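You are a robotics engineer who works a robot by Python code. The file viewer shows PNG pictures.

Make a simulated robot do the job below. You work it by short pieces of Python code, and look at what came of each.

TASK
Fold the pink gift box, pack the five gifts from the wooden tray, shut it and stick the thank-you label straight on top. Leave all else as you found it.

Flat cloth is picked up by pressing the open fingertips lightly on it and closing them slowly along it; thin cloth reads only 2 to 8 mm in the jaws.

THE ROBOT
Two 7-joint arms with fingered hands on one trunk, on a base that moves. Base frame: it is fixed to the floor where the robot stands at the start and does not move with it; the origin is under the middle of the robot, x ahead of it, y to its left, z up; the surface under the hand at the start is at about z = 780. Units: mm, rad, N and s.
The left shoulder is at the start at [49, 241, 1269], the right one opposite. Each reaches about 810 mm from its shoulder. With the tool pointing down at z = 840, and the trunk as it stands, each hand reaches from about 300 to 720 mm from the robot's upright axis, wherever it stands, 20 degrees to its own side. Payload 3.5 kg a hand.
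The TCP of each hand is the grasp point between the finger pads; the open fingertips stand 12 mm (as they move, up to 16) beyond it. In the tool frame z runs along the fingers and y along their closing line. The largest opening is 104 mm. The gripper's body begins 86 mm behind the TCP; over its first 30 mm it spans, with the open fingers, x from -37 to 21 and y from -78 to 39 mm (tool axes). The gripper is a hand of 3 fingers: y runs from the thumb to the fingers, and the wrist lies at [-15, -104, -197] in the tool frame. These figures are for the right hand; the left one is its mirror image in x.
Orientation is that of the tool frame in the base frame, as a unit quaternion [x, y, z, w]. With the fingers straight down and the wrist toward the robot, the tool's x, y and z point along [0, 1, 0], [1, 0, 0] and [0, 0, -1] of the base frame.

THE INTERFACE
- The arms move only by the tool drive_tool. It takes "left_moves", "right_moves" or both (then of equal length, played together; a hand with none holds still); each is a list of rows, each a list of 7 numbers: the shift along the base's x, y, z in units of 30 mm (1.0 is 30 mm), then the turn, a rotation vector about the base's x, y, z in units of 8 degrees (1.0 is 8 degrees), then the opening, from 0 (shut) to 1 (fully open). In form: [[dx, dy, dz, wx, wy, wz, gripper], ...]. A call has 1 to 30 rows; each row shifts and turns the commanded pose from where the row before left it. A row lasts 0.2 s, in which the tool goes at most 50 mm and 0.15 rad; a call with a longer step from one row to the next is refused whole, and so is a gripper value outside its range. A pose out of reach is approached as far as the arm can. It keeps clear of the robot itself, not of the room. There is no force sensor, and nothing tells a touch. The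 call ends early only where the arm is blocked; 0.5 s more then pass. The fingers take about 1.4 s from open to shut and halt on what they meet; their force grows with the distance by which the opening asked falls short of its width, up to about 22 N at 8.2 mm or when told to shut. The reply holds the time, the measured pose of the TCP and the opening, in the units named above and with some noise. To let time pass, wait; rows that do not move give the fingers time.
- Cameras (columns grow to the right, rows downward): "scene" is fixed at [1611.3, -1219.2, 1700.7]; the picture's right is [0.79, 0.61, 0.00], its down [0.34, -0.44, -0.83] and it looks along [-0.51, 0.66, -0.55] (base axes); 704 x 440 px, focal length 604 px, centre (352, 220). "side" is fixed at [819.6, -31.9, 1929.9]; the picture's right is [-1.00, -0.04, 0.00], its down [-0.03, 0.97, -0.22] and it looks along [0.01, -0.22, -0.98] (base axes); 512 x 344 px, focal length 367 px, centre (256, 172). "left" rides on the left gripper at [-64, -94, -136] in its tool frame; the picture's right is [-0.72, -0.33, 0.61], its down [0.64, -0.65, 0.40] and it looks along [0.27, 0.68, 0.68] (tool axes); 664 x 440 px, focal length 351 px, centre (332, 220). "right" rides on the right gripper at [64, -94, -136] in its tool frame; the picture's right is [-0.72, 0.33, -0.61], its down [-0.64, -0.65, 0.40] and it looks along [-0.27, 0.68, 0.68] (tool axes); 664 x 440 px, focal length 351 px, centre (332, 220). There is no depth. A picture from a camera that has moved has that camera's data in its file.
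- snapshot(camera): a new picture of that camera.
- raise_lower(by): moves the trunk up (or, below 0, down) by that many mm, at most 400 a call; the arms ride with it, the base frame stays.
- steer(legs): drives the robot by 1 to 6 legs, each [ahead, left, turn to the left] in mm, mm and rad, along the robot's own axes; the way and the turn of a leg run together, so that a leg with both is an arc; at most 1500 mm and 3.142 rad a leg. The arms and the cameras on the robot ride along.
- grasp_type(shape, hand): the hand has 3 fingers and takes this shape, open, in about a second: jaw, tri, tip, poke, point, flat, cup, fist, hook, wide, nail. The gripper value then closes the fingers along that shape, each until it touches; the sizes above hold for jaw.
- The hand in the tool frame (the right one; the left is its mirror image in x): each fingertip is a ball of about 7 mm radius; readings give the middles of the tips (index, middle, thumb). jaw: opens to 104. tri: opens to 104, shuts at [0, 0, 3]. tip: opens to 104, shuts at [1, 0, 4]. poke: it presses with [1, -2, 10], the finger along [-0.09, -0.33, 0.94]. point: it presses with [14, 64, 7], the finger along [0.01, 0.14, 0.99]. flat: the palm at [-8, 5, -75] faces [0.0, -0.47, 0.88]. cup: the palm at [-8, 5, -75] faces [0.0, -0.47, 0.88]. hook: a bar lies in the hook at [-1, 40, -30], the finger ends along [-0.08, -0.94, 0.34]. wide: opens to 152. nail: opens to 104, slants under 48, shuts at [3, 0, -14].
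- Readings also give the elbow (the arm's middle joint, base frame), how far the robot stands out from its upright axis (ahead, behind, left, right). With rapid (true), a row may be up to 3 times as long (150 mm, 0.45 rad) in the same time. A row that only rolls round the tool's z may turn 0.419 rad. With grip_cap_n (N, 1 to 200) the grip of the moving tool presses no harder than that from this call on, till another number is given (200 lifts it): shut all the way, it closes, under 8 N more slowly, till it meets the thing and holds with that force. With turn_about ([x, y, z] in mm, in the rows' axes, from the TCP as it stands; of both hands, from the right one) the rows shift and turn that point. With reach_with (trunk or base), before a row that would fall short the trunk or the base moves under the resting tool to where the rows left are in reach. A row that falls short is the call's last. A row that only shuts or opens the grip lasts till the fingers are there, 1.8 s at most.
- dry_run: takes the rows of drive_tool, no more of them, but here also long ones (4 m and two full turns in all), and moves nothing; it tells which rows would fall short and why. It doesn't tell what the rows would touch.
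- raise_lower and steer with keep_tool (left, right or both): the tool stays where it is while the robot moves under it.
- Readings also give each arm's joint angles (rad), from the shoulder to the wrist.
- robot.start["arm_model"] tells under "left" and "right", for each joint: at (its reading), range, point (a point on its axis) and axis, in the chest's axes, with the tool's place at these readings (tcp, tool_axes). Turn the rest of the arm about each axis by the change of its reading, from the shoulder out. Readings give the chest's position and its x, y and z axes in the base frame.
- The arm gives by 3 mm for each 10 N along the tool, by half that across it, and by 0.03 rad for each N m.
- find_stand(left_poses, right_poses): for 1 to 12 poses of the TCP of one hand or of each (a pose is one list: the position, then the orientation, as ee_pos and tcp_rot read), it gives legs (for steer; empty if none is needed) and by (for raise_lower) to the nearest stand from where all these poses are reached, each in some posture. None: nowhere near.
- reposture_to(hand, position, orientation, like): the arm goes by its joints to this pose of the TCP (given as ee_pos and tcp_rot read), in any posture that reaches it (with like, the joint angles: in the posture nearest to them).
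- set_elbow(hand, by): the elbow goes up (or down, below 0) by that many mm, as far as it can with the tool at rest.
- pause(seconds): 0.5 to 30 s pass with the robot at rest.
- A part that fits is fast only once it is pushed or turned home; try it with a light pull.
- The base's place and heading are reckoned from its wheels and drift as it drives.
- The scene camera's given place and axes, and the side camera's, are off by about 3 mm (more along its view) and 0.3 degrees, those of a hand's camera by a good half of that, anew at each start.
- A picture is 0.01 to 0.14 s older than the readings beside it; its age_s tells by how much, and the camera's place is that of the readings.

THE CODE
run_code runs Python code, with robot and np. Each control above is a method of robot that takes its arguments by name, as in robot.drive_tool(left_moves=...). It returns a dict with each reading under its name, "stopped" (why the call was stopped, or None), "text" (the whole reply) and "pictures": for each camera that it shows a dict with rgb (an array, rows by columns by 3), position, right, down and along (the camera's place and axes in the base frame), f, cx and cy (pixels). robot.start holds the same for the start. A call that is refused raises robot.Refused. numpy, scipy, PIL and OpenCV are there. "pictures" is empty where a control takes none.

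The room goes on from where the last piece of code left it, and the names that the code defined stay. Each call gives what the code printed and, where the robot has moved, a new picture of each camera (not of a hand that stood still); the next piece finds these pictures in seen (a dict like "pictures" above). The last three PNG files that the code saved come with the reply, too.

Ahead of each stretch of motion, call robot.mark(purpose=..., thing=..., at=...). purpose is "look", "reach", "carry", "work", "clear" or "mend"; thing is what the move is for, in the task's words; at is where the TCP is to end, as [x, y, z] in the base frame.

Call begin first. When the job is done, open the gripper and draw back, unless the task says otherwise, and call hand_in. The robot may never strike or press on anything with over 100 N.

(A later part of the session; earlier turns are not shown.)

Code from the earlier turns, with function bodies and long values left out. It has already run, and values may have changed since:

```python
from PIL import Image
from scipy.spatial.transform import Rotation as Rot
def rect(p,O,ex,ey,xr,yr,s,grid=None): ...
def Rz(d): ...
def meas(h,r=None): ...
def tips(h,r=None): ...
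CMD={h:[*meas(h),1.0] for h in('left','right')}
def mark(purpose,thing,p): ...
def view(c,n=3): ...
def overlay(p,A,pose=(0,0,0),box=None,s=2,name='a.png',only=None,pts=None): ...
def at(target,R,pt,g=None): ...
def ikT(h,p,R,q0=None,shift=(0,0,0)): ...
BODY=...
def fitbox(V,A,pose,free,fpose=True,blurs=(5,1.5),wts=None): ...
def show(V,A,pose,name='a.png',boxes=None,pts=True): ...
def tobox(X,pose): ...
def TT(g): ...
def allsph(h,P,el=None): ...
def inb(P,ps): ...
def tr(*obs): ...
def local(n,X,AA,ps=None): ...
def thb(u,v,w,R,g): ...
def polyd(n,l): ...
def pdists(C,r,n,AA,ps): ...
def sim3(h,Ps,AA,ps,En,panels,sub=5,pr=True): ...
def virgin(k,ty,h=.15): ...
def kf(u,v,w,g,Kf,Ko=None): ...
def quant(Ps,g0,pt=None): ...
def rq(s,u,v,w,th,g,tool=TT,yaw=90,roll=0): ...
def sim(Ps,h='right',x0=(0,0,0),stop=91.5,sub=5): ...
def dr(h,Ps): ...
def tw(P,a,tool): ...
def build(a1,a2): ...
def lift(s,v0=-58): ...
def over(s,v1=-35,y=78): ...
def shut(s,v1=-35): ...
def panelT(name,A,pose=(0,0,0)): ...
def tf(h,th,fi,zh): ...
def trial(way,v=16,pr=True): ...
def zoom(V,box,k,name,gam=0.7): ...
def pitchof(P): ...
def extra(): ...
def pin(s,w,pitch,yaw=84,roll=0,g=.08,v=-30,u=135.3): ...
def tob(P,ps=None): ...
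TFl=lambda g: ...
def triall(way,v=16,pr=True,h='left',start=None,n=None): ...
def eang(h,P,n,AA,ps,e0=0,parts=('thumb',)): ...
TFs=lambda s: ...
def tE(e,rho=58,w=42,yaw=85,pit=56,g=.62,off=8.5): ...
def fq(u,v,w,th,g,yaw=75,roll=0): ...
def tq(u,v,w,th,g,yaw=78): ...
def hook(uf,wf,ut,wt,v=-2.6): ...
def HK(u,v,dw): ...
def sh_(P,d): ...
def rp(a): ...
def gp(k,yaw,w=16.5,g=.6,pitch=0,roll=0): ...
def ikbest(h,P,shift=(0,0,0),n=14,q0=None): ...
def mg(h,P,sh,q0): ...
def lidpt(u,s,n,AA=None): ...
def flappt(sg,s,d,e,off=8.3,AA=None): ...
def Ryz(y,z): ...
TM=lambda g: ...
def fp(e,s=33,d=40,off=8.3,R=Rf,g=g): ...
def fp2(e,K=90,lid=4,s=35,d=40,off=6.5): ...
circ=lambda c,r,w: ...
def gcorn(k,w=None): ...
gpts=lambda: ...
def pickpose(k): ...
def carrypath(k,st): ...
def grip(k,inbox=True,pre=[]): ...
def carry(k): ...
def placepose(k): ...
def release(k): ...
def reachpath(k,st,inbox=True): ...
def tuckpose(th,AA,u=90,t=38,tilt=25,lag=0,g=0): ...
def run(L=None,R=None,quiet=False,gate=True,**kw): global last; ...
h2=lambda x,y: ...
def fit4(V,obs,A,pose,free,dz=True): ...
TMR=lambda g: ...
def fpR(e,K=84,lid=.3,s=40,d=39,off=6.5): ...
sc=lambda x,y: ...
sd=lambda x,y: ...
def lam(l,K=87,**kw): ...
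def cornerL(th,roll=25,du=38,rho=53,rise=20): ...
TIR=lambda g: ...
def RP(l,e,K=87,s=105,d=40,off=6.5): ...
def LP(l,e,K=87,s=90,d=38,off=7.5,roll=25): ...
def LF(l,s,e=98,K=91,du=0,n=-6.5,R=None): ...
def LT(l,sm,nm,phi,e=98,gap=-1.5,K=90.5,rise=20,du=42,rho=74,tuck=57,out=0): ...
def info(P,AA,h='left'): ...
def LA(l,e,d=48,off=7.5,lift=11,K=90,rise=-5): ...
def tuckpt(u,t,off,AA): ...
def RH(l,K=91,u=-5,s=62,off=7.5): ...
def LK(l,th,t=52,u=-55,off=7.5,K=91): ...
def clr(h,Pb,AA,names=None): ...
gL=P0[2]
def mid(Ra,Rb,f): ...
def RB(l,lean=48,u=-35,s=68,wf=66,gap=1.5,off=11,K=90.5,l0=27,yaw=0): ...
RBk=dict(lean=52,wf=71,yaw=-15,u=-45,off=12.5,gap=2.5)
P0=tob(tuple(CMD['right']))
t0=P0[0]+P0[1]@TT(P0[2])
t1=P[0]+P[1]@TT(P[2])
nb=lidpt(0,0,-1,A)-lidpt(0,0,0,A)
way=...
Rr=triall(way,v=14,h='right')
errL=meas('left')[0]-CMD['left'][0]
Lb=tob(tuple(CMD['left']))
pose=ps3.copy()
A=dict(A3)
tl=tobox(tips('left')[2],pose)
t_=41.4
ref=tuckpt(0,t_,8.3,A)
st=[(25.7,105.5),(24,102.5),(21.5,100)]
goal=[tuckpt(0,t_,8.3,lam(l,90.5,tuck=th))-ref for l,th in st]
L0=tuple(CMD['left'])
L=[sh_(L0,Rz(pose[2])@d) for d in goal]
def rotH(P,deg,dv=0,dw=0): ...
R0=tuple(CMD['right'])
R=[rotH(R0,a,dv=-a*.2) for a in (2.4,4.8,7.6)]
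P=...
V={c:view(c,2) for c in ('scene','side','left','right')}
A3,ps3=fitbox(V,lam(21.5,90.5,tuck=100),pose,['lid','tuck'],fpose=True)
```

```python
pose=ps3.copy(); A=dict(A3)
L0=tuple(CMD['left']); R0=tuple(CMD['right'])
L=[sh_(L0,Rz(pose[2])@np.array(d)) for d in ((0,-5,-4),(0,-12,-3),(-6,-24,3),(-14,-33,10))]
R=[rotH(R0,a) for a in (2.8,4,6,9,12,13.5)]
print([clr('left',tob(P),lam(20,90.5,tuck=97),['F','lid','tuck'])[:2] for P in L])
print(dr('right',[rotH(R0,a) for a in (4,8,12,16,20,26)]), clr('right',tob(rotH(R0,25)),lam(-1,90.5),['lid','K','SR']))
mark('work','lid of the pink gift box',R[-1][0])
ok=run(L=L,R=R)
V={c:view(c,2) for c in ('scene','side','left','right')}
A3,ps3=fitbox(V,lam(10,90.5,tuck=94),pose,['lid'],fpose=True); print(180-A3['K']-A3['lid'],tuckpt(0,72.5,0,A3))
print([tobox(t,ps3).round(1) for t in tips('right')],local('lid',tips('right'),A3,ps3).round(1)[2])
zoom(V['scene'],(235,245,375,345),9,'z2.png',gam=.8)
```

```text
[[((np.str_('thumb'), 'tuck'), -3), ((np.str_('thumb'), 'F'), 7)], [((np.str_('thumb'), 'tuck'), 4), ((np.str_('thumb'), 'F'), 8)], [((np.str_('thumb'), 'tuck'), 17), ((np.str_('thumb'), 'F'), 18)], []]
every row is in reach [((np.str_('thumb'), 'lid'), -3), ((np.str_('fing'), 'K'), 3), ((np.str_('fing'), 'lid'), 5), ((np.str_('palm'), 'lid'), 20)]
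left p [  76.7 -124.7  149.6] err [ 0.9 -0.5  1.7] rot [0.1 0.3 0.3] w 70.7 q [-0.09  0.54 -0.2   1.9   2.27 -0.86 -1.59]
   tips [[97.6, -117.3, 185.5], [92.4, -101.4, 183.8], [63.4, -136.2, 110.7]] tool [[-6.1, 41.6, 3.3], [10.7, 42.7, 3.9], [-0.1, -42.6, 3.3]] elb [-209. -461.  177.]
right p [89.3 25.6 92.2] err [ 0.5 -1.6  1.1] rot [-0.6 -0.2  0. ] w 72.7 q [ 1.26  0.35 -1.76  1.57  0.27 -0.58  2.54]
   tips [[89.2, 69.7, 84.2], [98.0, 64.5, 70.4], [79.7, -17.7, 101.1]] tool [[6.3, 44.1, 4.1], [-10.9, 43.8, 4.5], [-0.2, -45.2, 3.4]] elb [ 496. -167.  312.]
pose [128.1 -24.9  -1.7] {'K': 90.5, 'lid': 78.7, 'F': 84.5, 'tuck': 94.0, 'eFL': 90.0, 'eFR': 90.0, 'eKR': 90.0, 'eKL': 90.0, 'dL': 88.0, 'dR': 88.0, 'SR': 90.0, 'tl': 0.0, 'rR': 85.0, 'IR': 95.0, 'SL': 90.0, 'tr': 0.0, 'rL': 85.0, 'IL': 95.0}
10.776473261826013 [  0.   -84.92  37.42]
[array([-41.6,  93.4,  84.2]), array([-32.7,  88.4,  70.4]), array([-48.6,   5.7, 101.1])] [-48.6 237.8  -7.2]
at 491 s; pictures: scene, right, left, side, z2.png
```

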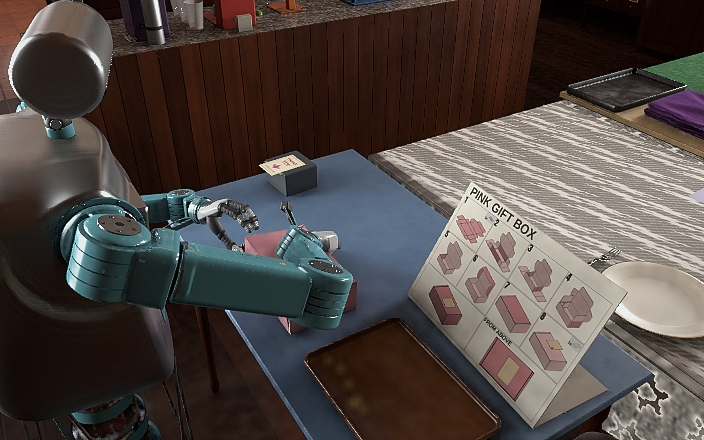

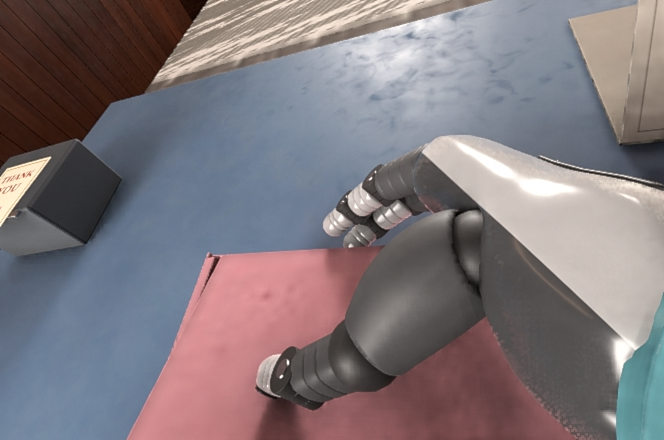

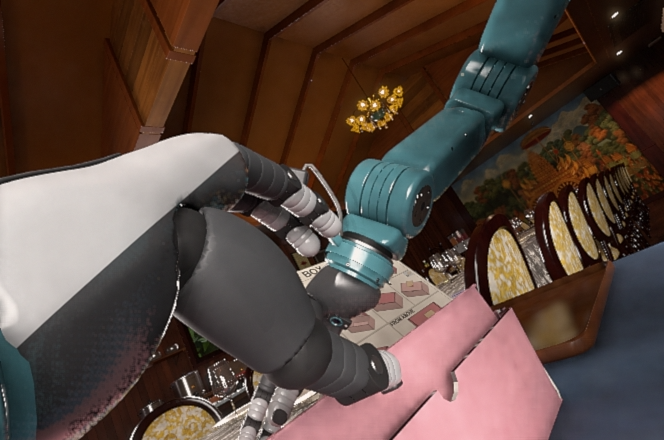

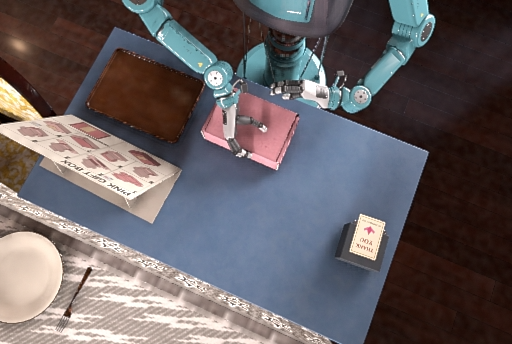

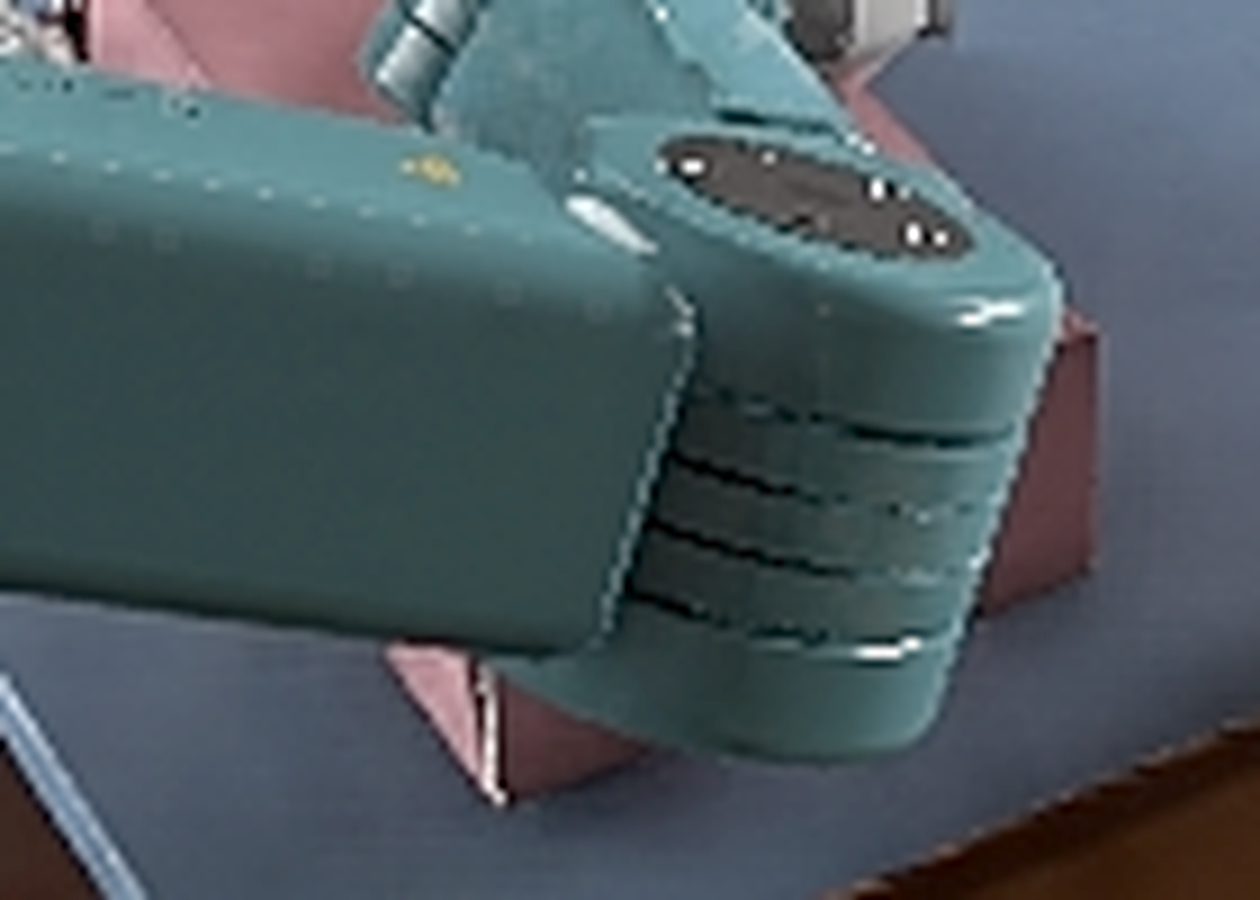

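```python
R=[rotH(R0,a) for a in (16.5,19.5,22,23.8)]
mark('work','lid of the pink gift box',R[-1][0])
ok=run(R=R)
V={c:view(c,2) for c in ('scene','side','left','right')}
A3,ps3=fitbox(V,lam(0,90.5,tuck=92),pose,['lid'],fpose=True); print(180-A3['K']-A3['lid'],tuckpt(0,72.5,0,A3))
print([tobox(t,ps3).round(1) for t in tips('right')],local('lid',tips('right'),A3,ps3).round(1)[2])
zoom(V['left'],(380,240,600,440),5,'z1.png',gam=.9)
zoom(V['right'],(100,220,400,440),4,'z2.png',gam=.9)
```

```text
right p [89.  22.3 86.6] err [ 0.3 -3.4  1.1] rot [-0.6 -0.2 -0.3] w 72.6 q [ 1.11  0.36 -1.66  1.59 -0.07 -0.63  2.57]
   tips [[89.1, 67.0, 86.7], [98.0, 64.3, 72.1], [80.2, -21.4, 87.1]] tool [[6.3, 44.1, 4.1], [-10.9, 43.8, 4.5], [-1.1, -44.5, 2.9]] elb [ 500. -186.  277.]
pose [127.9 -24.7  -1.6] {'K': 90.5, 'lid': 87.0, 'F': 84.5, 'tuck': 92.0, 'eFL': 90.0, 'eFR': 90.0, 'eKR': 90.0, 'eKL': 90.0, 'dL': 88.0, 'dR': 88.0, 'SR': 90.0, 'tl': 0.0, 'rR': 85.0, 'IR': 95.0, 'SL': 90.0, 'tr': 0.0, 'rL': 85.0, 'IL': 95.0}
2.4996562893653334 [  0.   -79.67  13.98]
[array([-41.3,  90.6,  86.7]), array([-32.4,  88.2,  72.1]), array([-47.8,   1.9,  87.1])] [-47.8 239.1  -4.1]
at 492 s; pictures: scene, right, side, z1.png, z2.png
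```

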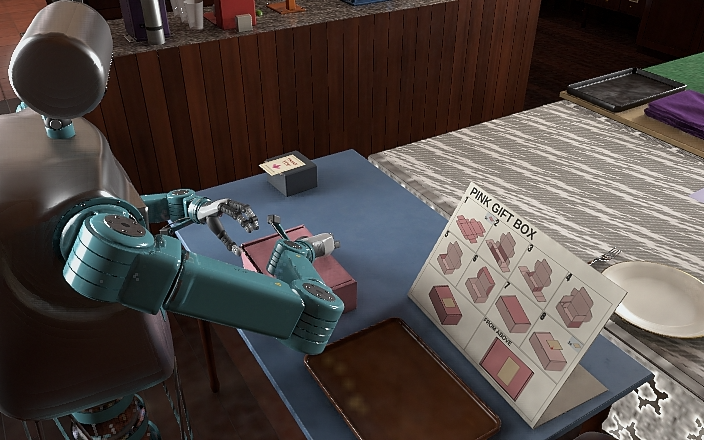

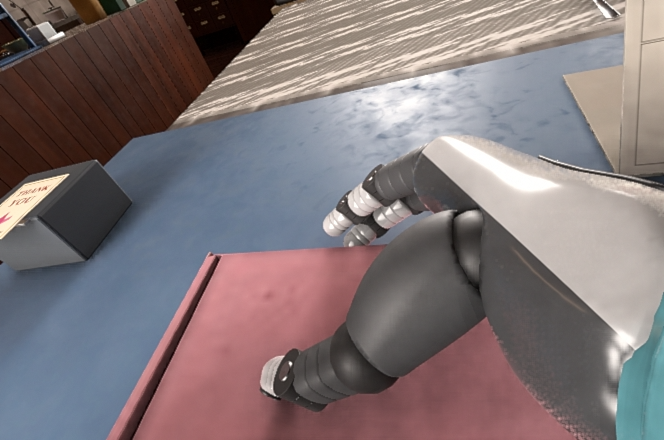

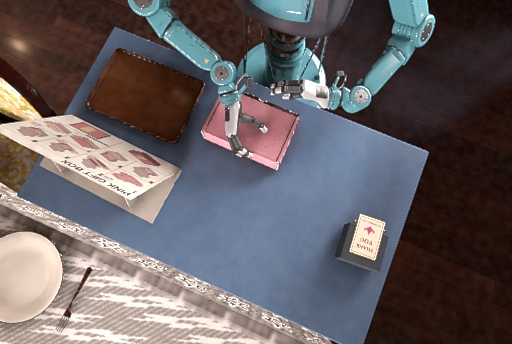

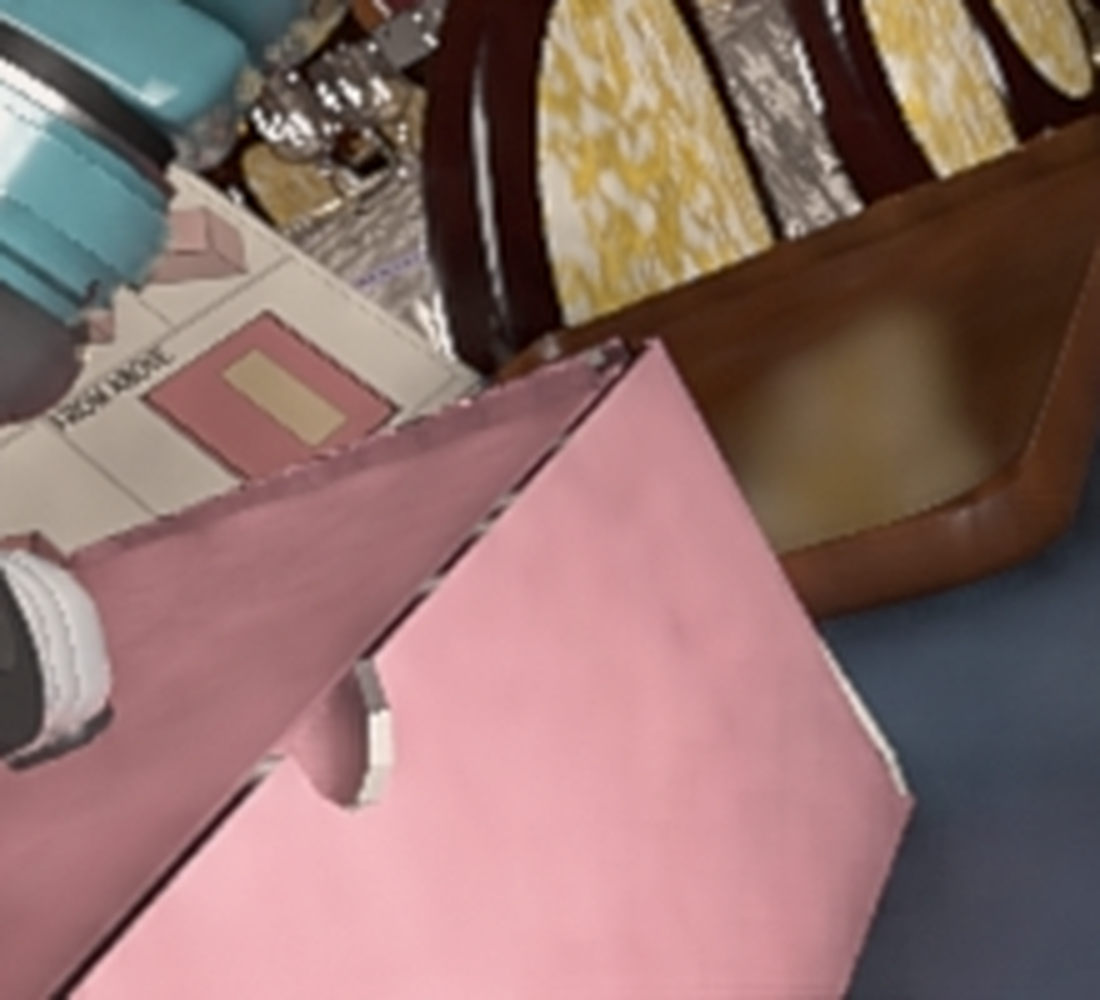

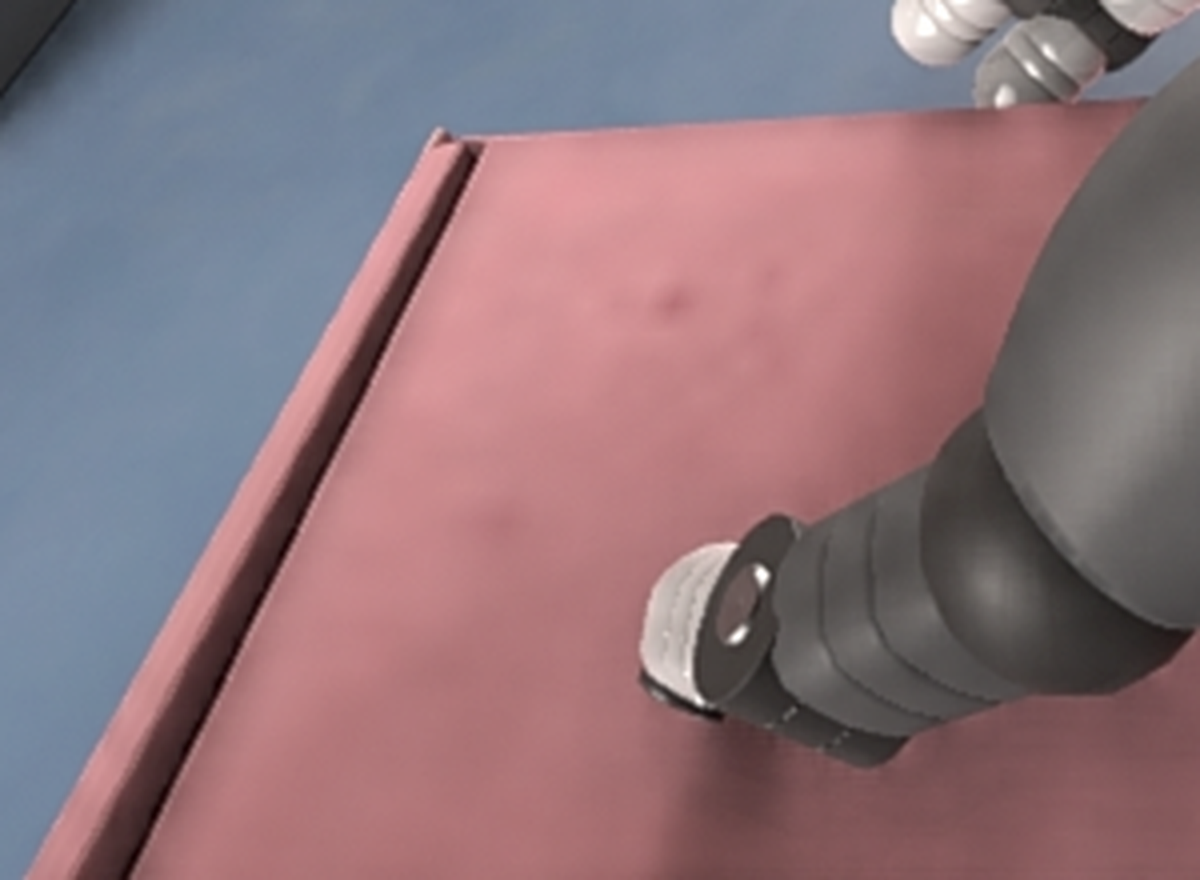

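```python
pose=ps3.copy(); A=lam(-0.5,90.5,tuck=91)
R1=tuple(CMD['right']); R=[sh_(R1,(0,2,5)),sh_(R1,(2,4,14))]
mark('clear','lid of the pink gift box',R[-1][0])
ok=run(R=R)
V={c:view(c,2) for c in ('scene','side','left','right')}
zoom(V['left'],(380,240,600,440),5,'z1.png',gam=.9)
zoom(V['right'],(100,220,400,440),4,'z2.png',gam=.9)
```

```text
right p [91.5 29.2 98.1] err [ 0.8 -0.4 -1.4] rot [-0.5 -0.4 -0.3] w 73.0 q [ 1.14  0.37 -1.66  1.61 -0.03 -0.64  2.55]
   tips [[91.7, 74.0, 98.3], [100.6, 71.3, 83.8], [82.7, -14.5, 98.4]] tool [[6.3, 44.1, 4.1], [-10.9, 43.8, 4.5], [-1.1, -44.5, 2.9]] elb [ 499. -182.  285.]
at 493 s; pictures: scene, right, side, z1.png, z2.png
```

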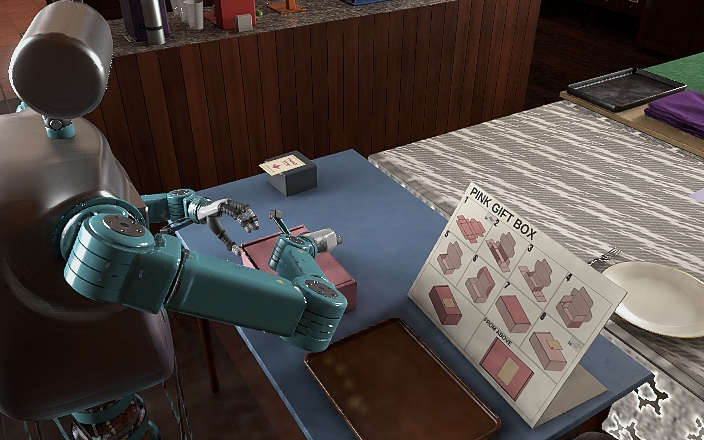

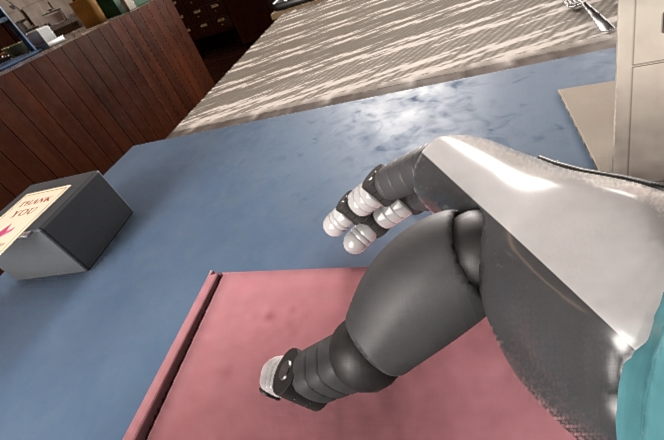

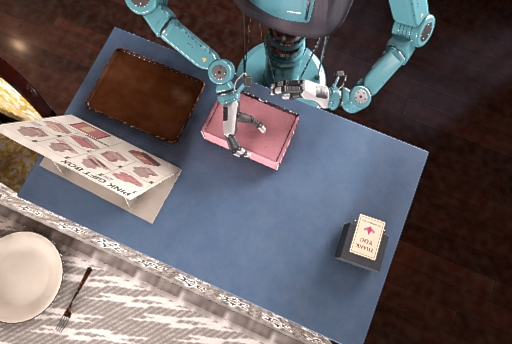

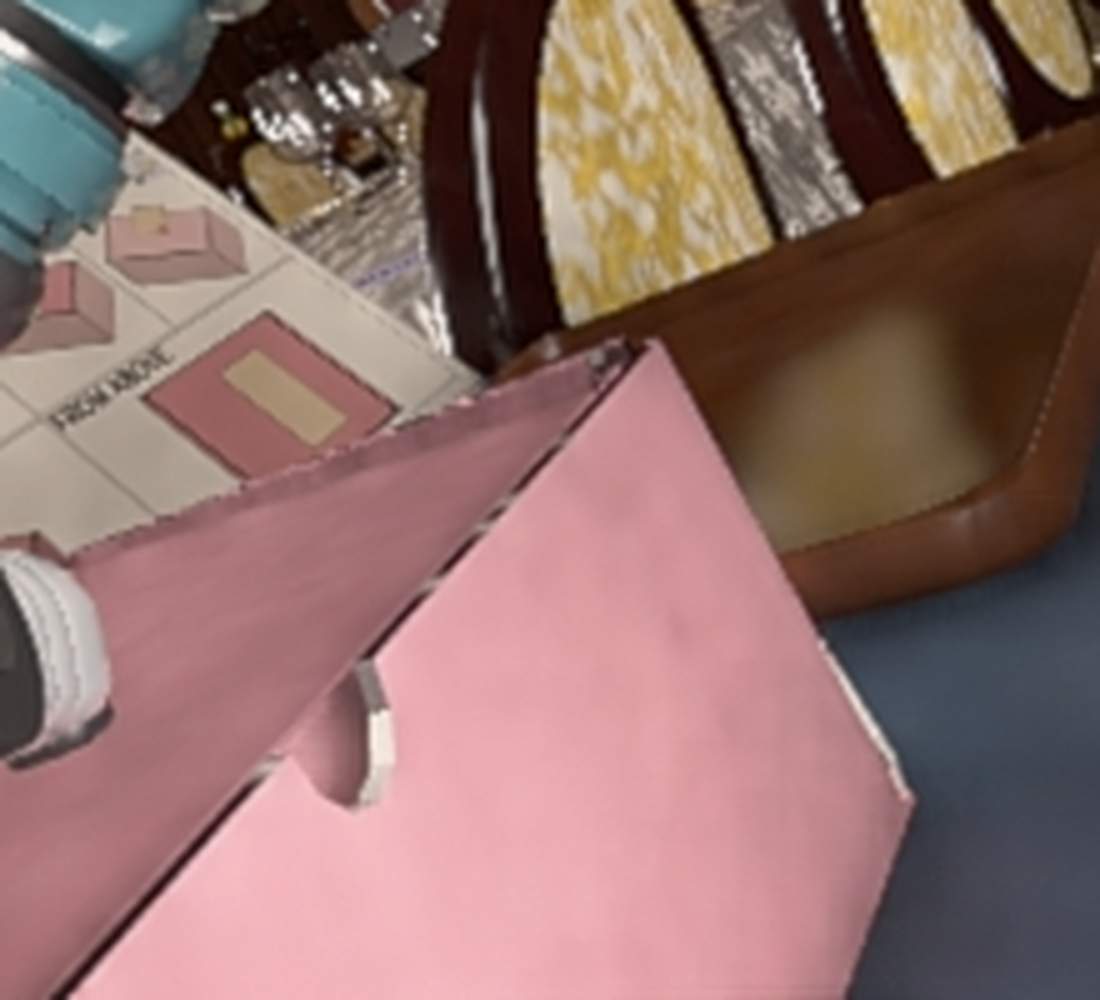

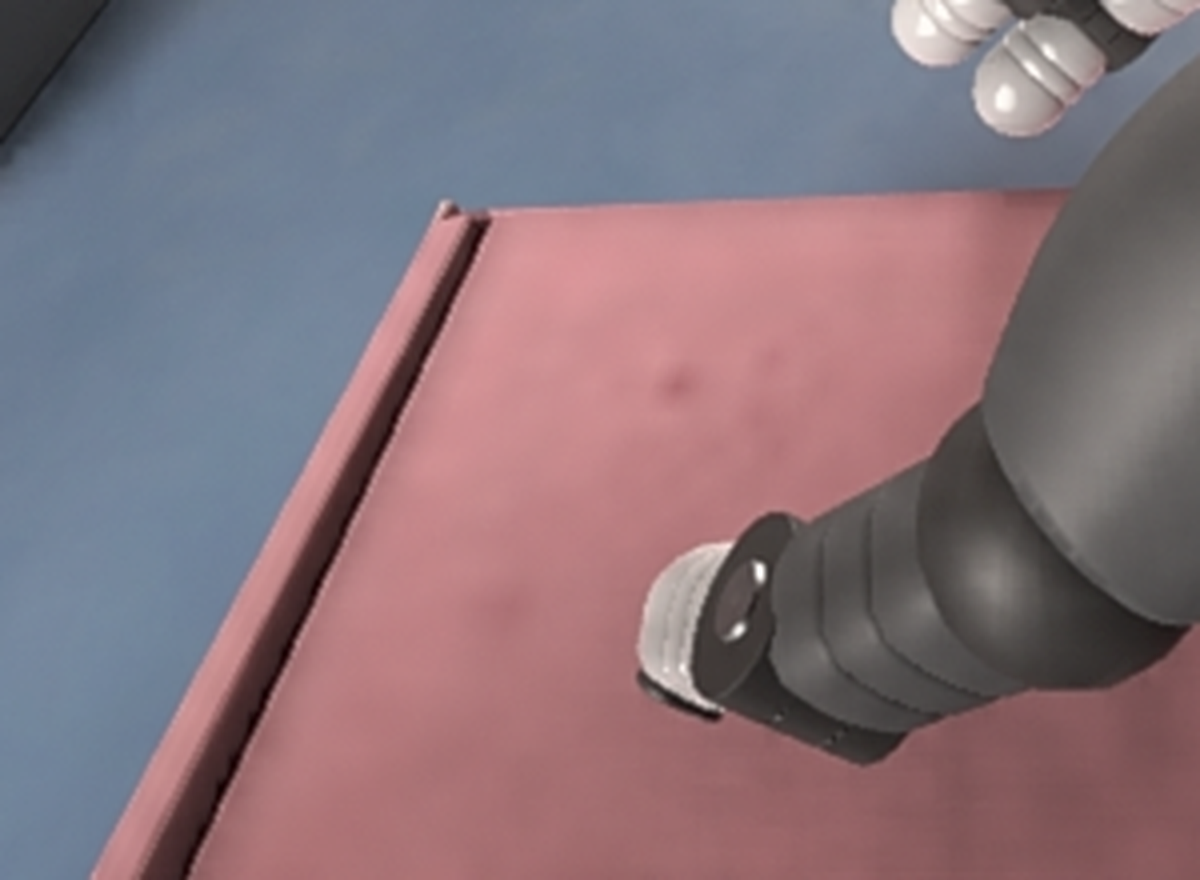

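```python
V={c:view(c,6) for c in ('scene','side','right')}
zoom(V['scene'],(250,140,330,205),14,'z1.png',gam=.8)
zoom(V['side'],(328,205,398,280),14,'z2.png',gam=.8)
zoom(V['scene'],(470,290,600,420),9,'z3.png',gam=.8)
```

```text
at 493 s; pictures: z1.png, z2.png, z3.png
```

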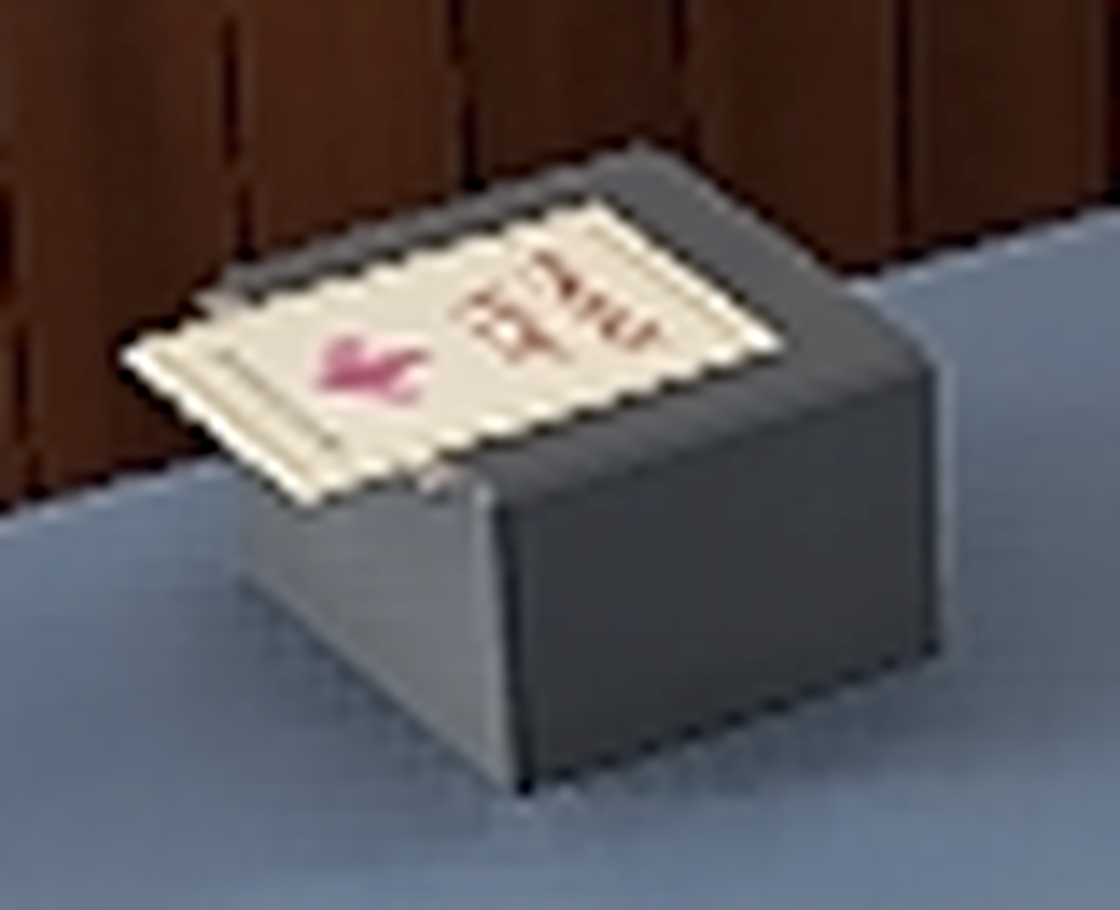

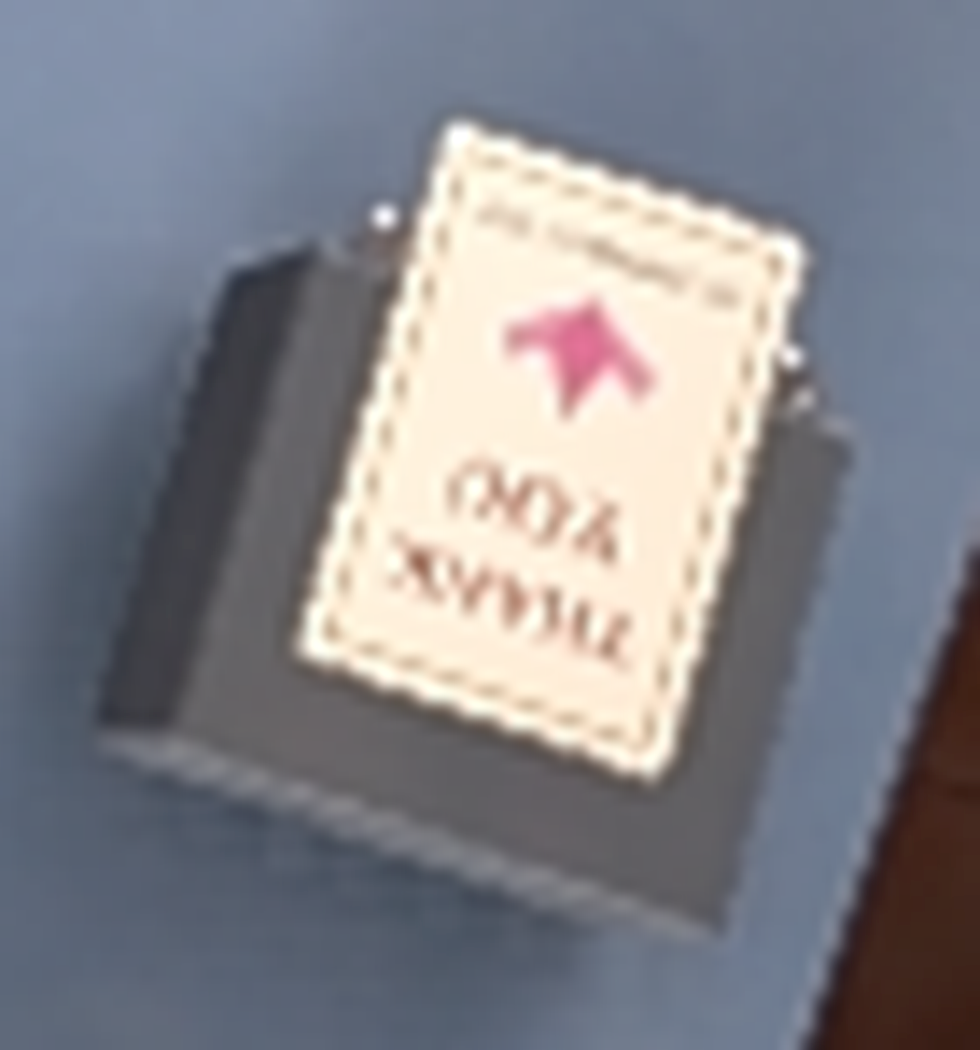

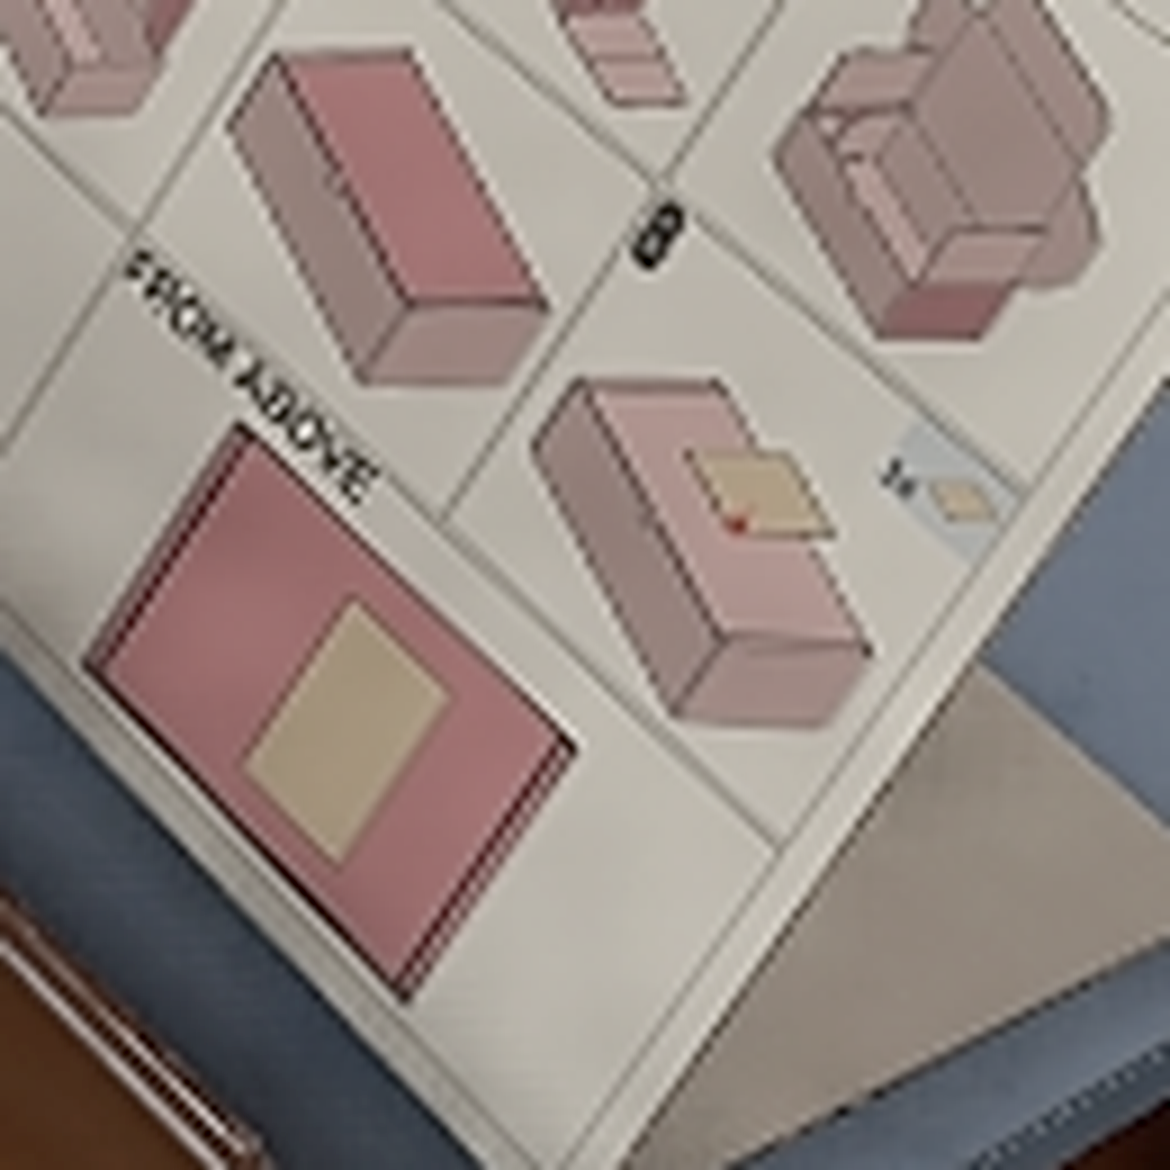

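```python
zs=lambda x,y:(250+x/14,140+y/14); zd=lambda x,y:(328+x/14,205+y/14)
ptsL={'FL':(zs(113,352),zd(812,243)),'FR':(zs(307,508),zd(450,113)),'BR':(zs(790,346),zd(292,655)),'BL':(zs(597,197),zd(660,787)),
'lipR':(zs(432,490),zd(380,208)),'lipL':(zs(195,298),zd(800,358)),'blkFR':(zs(503,507),zd(312,243)),'blkBR':(zs(940,362),zd(170,735)),'blkBL':(zs(642,140),zd(722,935)),'blkFL':(zs(228,272),zd(858,440)),'botFR':(zs(523,797),zd(225,268)),'botBR':(zs(942,655),zd(90,722))}
LP={}
for k,(a,b) in ptsL.items():
    X,e=tr((V['scene'],a),(V['side'],b)); LP[k]=X; print(k,X.round(1),e)
c=[LP[k] for k in('FL','FR','BR','BL')]
print([np.linalg.norm(c[i]-c[(i+1)%4]).round(1) for i in range(4)])
d=(c[2]+c[3]-c[0]-c[1])/2; print('yaw',np.degrees(np.arctan2(-d[0],d[1])), np.mean(c,0))
w=np.mean(c,0)[2]
a=rect(V['side'],(0,0,w),(1,0,0),(0,1,0),(-410,-240),(60,260),4,grid=20); b=rect(V['scene'],(0,0,w),(1,0,0),(0,1,0),(-410,-240),(60,260),4,grid=20); c_=rect(V['right'],(0,0,w),(1,0,0),(0,1,0),(-410,-240),(60,260),4,grid=20)
im=Image.new('RGB',(a.width*3,a.height)); [im.paste(x,(i*a.width,0)) for i,x in enumerate((a,b,c_))]; im.save('a.png')
```

```text
FL [-356.6   93.7   73.6] [0.2, 0.1]
FR [-277.4   99.1   73.2] [1.8, 1.2]
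BR [-285.8  216.    73.7] [0.5, 0.3]
BL [-363.6  210.8   75.7] [0.2, 0.1]
lipR [-270.6  123.8   73.6] [2.0, 1.3]
lipL [-361.7  116.9   77.2] [1.9, 1.2]
blkFR [-260.8  135.5   70.7] [1.5, 1.0]
blkBR [-268.6  241.2   71. ] [1.6, 1.0]
blkBL [-385.4  233.    74. ] [0.5, 0.3]
blkFL [-378.2  128.9   73.4] [0.8, 0.5]
botFR [-259.3  135.8    1.9] [0.6, 0.4]
botBR [-266.8  239.6    0.8] [0.4, 0.3]
[np.float64(79.4), np.float64(117.2), np.float64(77.9), np.float64(117.3)]
yaw 3.747713902700351 [-320.86  154.9    74.05]
at 493 s; pictures: none, as the robot has not moved
```

```python
print({k:[(np.round(c).tolist(),r) for c,r in v] for k,v in BODY.items()})
LAByaw=3.7; LABf=(LP['FL']+LP['FR'])/2; LABf[2]=73.8
def Rlab(yaw,al):
    a=np.radians(al); z=np.array([0,np.cos(a),-np.sin(a)]); y=np.array([0,np.sin(a),np.cos(a)]); return Rz(yaw)@np.c_[np.cross(y,z),y,z]
def tabclr(h,P,el=None):
    o={}
    for k,c,r in allsph(h,P,el):
        a,b=np.array([-422,-190,-60]),np.array([740,470,0]); d=np.linalg.norm(c-np.clip(c,a,b))-r; o[k]=min(o.get(k,1e9),round(d))
    return sorted(o.items(),key=lambda x:x[1])[:4]
for yaw in (3.7,20,35):
  for al in (20,23,26):
    P=(LABf+Rz(LAByaw)@[0,10,0],Rlab(yaw,al),.35); q,e,er,el=ikT('left',P[0],P[1])
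    print(yaw,al,round(e),q.round(2),el.round(),tabclr('left',P,el),(P[0]+P[1]@[15,-104,-197]).round())
A=lam(-0.5,90.5,tuck=91)
for yaw in (0,16,31):
  for al in (12,15,20):
    a=np.radians(al); p=np.array([0,60-105*np.cos(a),80.5+105*np.sin(a)]); Rb=Rot.from_euler('x',-al,degrees=True).as_matrix()@Rlab(yaw,0)
    P=inb((p,Rb,0),pose); q,e,er,el=ikT('left',P[0],P[1])
    print('place',yaw,al,round(e),q.round(2),el.round(),tabclr('left',P,el)[:2],[(str(a),b,c) for (a,b),c in clr('left',(p,Rb,0),A,['lid','F'])][:4],(P[0]+P[1]@[15,-104,-197]).round())
```

```text
{'wrist': [([-15.0, -104.0, -197.0], 48), ([-15.0, -90.0, -180.0], 36), ([-15.0, -76.0, -165.0], 36), ([-15.0, -62.0, -150.0], 36)], 'palm': [([-8.0, -50.0, -125.0], 23), ([-7.0, -34.0, -113.0], 23), ([-6.0, -18.0, -100.0], 23), ([-4.0, -1.0, -88.0], 23), ([-3.0, 15.0, -76.0], 23)], 'cam': [([64.0, -94.0, -136.0], 20), ([70.0, -110.0, -152.0], 20), ([60.0, -105.0, -152.0], 9), ([45.0, -93.0, -151.0], 9), ([30.0, -82.0, -151.0], 9), ([15.0, -70.0, -150.0], 9)], 'thenar': [([8.0, -28.0, -88.0], 14), ([9.0, -32.0, -74.0], 14), ([10.0, -35.0, -60.0], 14)]}
3.7 20 0 [ 0.66  0.18  1.15  0.64  1.76 -1.11 -2.33] [-144. -273.  194.] [('wrist', -5), ('cam', 2), ('fore', 3), ('thumb', 40)] [-318. -115.   43.]
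3.7 23 0 [ 0.62  0.15  1.08  0.76  1.76 -1.03 -2.23] [-134. -280.  186.] [('wrist', 7), ('cam', 12), ('fore', 15), ('thumb', 40)] [-318. -116.   55.]
3.7 26 0 [ 0.58  0.14  0.99  0.86  1.75 -0.95 -2.14] [-129. -289.  180.] [('wrist', 19), ('cam', 22), ('fore', 27), ('thumb', 41)] [-318. -117.   67.]
20 20 0 [ 0.71 -0.06  1.33  0.89  1.76 -0.96 -2.49] [ -74. -260.  190.] [('wrist', -5), ('cam', 2), ('fore', 3), ('thumb', 40)] [-256. -106.   43.]
20 23 0 [ 0.67 -0.08  1.24  0.98  1.76 -0.86 -2.4 ] [ -66. -268.  184.] [('wrist', 7), ('cam', 12), ('fore', 15), ('thumb', 40)] [-256. -107.   55.]
20 26 0 [ 0.62 -0.09  1.13  1.05  1.77 -0.75 -2.32] [ -63. -278.  178.] [('wrist', 19), ('cam', 22), ('fore', 27), ('thumb', 41)] [-256. -108.   67.]
35 20 0 [ 0.88 -0.18  1.65  0.91  1.74 -0.98 -2.79] [ -38. -227.  218.] [('wrist', -5), ('cam', 2), ('fore', 3), ('thumb', 40)] [-203.  -83.   43.]
35 23 0 [ 0.87 -0.22  1.59  0.99  1.73 -0.88 -2.73] [ -27. -229.  217.] [('wrist', 7), ('cam', 12), ('fore', 15), ('thumb', 40)] [-203.  -84.   55.]
35 26 0 [ 0.84 -0.25  1.51  1.07  1.72 -0.78 -2.66] [ -17. -233.  215.] [('wrist', 19), ('cam', 22), ('fore', 27), ('thumb', 41)] [-202.  -85.   67.]
place 0 12 20 [-0.34 -0.37 -0.05  1.65  2.6  -0.79 -2.97] [  50. -530.  172.] [('cam', 30), ('wrist', 46)] [('thumb', 'F', 0), ('thumb', 'lid', 1), ('thenar', 'F', 5), ('thenar', 'lid', 15)] [ 106. -281.   42.]
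place 0 15 18 [-0.36 -0.37 -0.09  1.72  2.6  -0.68 -2.97] [  51. -537.  176.] [('cam', 42), ('wrist', 58)] [('thenar', 'F', 7), ('thumb', 'lid', 8), ('thumb', 'F', 8), ('thenar', 'lid', 16)] [ 106. -283.   58.]
place 0 20 15 [-0.4  -0.37 -0.15  1.83  2.58 -0.51 -2.97] [  53. -546.  180.] [('cam', 62), ('wrist', 79)] [('thenar', 'F', 16), ('thumb', 'lid', 18), ('thumb', 'F', 20), ('thenar', 'lid', 23)] [ 106. -284.   86.]
place 16 12 55 [-0.37 -0.37 -0.02  1.76  2.58 -0.69 -2.97] [  49. -539.  176.] [('cam', 14), ('wrist', 45)] [('thumb', 'F', -2), ('thumb', 'lid', 0), ('thenar', 'F', 0), ('thenar', 'lid', 10)] [ 161. -279.   41.]
place 16 15 53 [-0.4  -0.37 -0.06  1.84  2.55 -0.58 -2.97] [  50. -545.  179.] [('cam', 26), ('wrist', 57)] [('thenar', 'F', 2), ('thumb', 'F', 6), ('thumb', 'lid', 7), ('thenar', 'lid', 11)] [ 161. -281.   57.]
place 16 20 49 [-0.42 -0.37 -0.13  1.95  2.5  -0.39 -2.97] [  52. -552.  183.] [('cam', 45), ('wrist', 77)] [('thenar', 'F', 12), ('thumb', 'lid', 18), ('thenar', 'lid', 19), ('thumb', 'F', 19)] [ 161. -282.   85.]
place 31 12 88 [-0.39 -0.37  0.    1.88  2.54 -0.57 -2.97] [  49. -545.  178.] [('cam', -6), ('wrist', 35)] [('thenar', 'F', -9), ('thumb', 'F', -4), ('thumb', 'lid', -2), ('thenar', 'lid', 1)] [ 210. -264.   37.]
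place 31 15 85 [-0.41 -0.37 -0.05  1.96  2.48 -0.43 -2.97] [  50. -550.  181.] [('cam', 6), ('wrist', 45)] [('thenar', 'F', -5), ('thenar', 'lid', 3), ('thumb', 'F', 4), ('thumb', 'lid', 5)] [ 210. -266.   53.]
place 31 20 80 [-0.43 -0.37 -0.15  2.08  2.36 -0.19 -2.97] [  53. -553.  184.] [('cam', 25), ('wrist', 63)] [('thenar', 'F', 6), ('thenar', 'lid', 11), ('thumb', 'lid', 17), ('thumb', 'F', 17)] [ 210. -267.   79.]
at 493 s; pictures: none, as the robot has not moved
```

```python
def pickP(psi,al,g=.35,dep=10,du=0): return (LABf+Rz(LAByaw)@[du,dep,0],Rlab(LAByaw+psi,al),g)
def placeB(psi,al,dep=10,du=0,g=0,Ll=117,vf=60):
    a=np.radians(al); p=np.array([du,vf-(Ll-dep)*np.cos(a),80.5+(Ll-dep)*np.sin(a)]); return (p,Rot.from_euler('x',-al,degrees=True).as_matrix()@Rlab(psi,0),g)
for sx in (0,-100,-200):
  for psi in (0,-8,-15,-25,-40):
    P=pickP(psi,26); q,e,er,el=ikT('left',P[0],P[1],shift=(sx,0,0))
    Q=inb(placeB(psi,16),pose); q2,e2,er2,el2=ikT('left',Q[0],Q[1],shift=(sx,0,0))
    print(sx,psi,'pick',round(e),q.round(1),tabclr('left',P,el)[:1],'place',round(e2),q2.round(2),tabclr('left',Q,el2)[:1],[(str(a),b,c) for (a,b),c in clr('left',placeB(psi,16),A,['lid','F'])][:2])
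print([ (j['range']) for j in robot.start['arm_model']['left']['joints']] if isinstance(robot.start['arm_model']['left'],dict) and 'joints' in robot.start['arm_model']['left'] else robot.start['arm_model']['left'])
```

```text
0 0 pick 0 [ 0.6  0.1  1.   0.9  1.8 -0.9 -2.1] [('wrist', 19)] place 18 [-0.38 -0.37 -0.1   1.75  2.59 -0.65 -2.97] [('cam', 47)] [('thumb', 'F', 10), ('thumb', 'lid', 11)]
0 -8 pick 0 [ 0.6  0.3  1.   0.7  1.7 -1.1 -2.1] [('wrist', 19)] place 0 [-0.36 -0.37 -0.12  1.69  2.61 -0.69 -2.97] [('cam', 53)] [('thumb', 'lid', 11), ('thenar', 'F', 12)]
0 -15 pick 2 [ 0.8  0.5  0.9  0.1  1.8 -1.2 -2.3] [('wrist', 19)] place 0 [-0.34 -0.37 -0.04  1.7   2.39 -0.74 -2.68] [('wrist', 56)] [('thumb', 'F', 10), ('thumb', 'lid', 11)]
0 -25 pick 33 [ 0.8  0.6  0.4  0.2  2.2 -1.3 -2.2] [('wrist', 19)] place 0 [-0.28 -0.31  0.01  1.69  2.24 -0.81 -2.39] [('wrist', 42)] [('thenar', 'F', 9), ('thumb', 'lid', 10)]
0 -40 pick 94 [ 0.8  0.6  0.1  0.1  2.3 -1.6 -2.1] [('cam', 22)] place 0 [-0.17 -0.19  0.04  1.62  2.18 -0.95 -2.09] [('wrist', 14)] [('thenar', 'F', 4), ('thumb', 'F', 8)]
-100 0 pick 0 [ 0.4 -0.1  0.8  1.2  1.9 -0.7 -2.1] [('wrist', 19)] place 44 [-0.35 -0.37 -0.25  1.71  2.53 -0.56 -2.97] [('cam', 47)] [('thumb', 'F', 10), ('thumb', 'lid', 11)]
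-100 -8 pick 0 [ 0.4  0.   0.8  1.1  1.8 -0.9 -2.1] [('wrist', 19)] place 27 [-0.32 -0.37 -0.26  1.64  2.57 -0.61 -2.97] [('cam', 53)] [('thumb', 'lid', 11), ('thenar', 'F', 12)]
-100 -15 pick 0 [ 0.5  0.1  0.8  1.   1.8 -1.  -2. ] [('wrist', 19)] place 11 [-0.29 -0.37 -0.27  1.57  2.59 -0.66 -2.97] [('wrist', 56)] [('thumb', 'F', 10), ('thumb', 'lid', 11)]
-100 -25 pick 0 [ 0.6  0.2  0.7  0.7  1.8 -1.2 -2. ] [('wrist', 19)] place 0 [-0.25 -0.37 -0.23  1.53  2.45 -0.72 -2.76] [('wrist', 42)] [('thenar', 'F', 9), ('thumb', 'lid', 10)]
-100 -40 pick 25 [ 0.8  0.5  0.3  0.1  2.1 -1.5 -2.2] [('cam', 22)] place 0 [-0.16 -0.3  -0.15  1.5   2.22 -0.84 -2.34] [('wrist', 14)] [('thenar', 'F', 4), ('thumb', 'F', 8)]
-200 0 pick 0 [ 0.3 -0.3  0.6  1.3  2.  -0.6 -2.3] [('wrist', 19)] place 72 [-0.29 -0.37 -0.4   1.66  2.49 -0.44 -2.97] [('cam', 47)] [('thumb', 'F', 10), ('thumb', 'lid', 11)]
-200 -8 pick 0 [ 0.3 -0.2  0.5  1.3  1.9 -0.7 -2.2] [('wrist', 19)] place 56 [-0.25 -0.37 -0.4   1.58  2.54 -0.5  -2.97] [('cam', 53)] [('thumb', 'lid', 11), ('thenar', 'F', 12)]
-200 -15 pick 0 [ 0.3 -0.1  0.5  1.2  1.9 -0.8 -2.1] [('wrist', 19)] place 41 [-0.21 -0.37 -0.4   1.5   2.59 -0.56 -2.97] [('wrist', 56)] [('thumb', 'F', 10), ('thumb', 'lid', 11)]
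-200 -25 pick 0 [ 0.4  0.   0.5  1.1  1.8 -1.  -2. ] [('wrist', 19)] place 20 [-0.14 -0.37 -0.42  1.38  2.65 -0.64 -2.97] [('wrist', 42)] [('thenar', 'F', 9), ('thumb', 'lid', 10)]
-200 -40 pick 0 [ 0.6  0.2  0.5  0.8  1.8 -1.3 -2. ] [('cam', 22)] place 0 [-0.05 -0.37 -0.37  1.25  2.5  -0.75 -2.73] [('wrist', 14)] [('thenar', 'F', 4), ('thumb', 'F', 8)]
{'at': [1.37288, 0.09966, -0.95731, 1.72613, 0.62692, -1.98426, 1.10706], 'range': [[-1.15192, 2.96706], [-0.40143, 2.56563], [-2.56563, 2.56563], [0.03491, 2.51327], [-2.86234, 2.86234], [-2.00713, 2.00713], [-3.00197, 3.00197]], 'point': [[20.0, 173.5, 0.0], [20.0, 240.5, 0.0], [108.3, 249.5, -17.7], [319.8, 247.1, -43.2], [351.9, 173.4, 4.6], [359.4, 18.3, 112.9], [395.9, 18.3, 71.9]], 'axis': [[0.0, -1.0, 0.0], [0.1966, 0.0, 0.9805], [-0.9756, -0.0995, 0.1956], [-0.1046, -0.5729, -0.813], [-0.0396, 0.8192, -0.5722], [-0.6676, -0.4477, -0.5948], [-0.6649, -0.0009, 0.7469]], 'slides': [False, False, False, False, False, False, False], 'tcp': [479.6, 3.4, -75.1], 'tool_axes': [[-0.001, 1.0, 0.0003], [0.9967, 0.001, 0.0815], [0.0815, 0.0004, -0.9967]]}
at 493 s; pictures: none, as the robot has not moved
```

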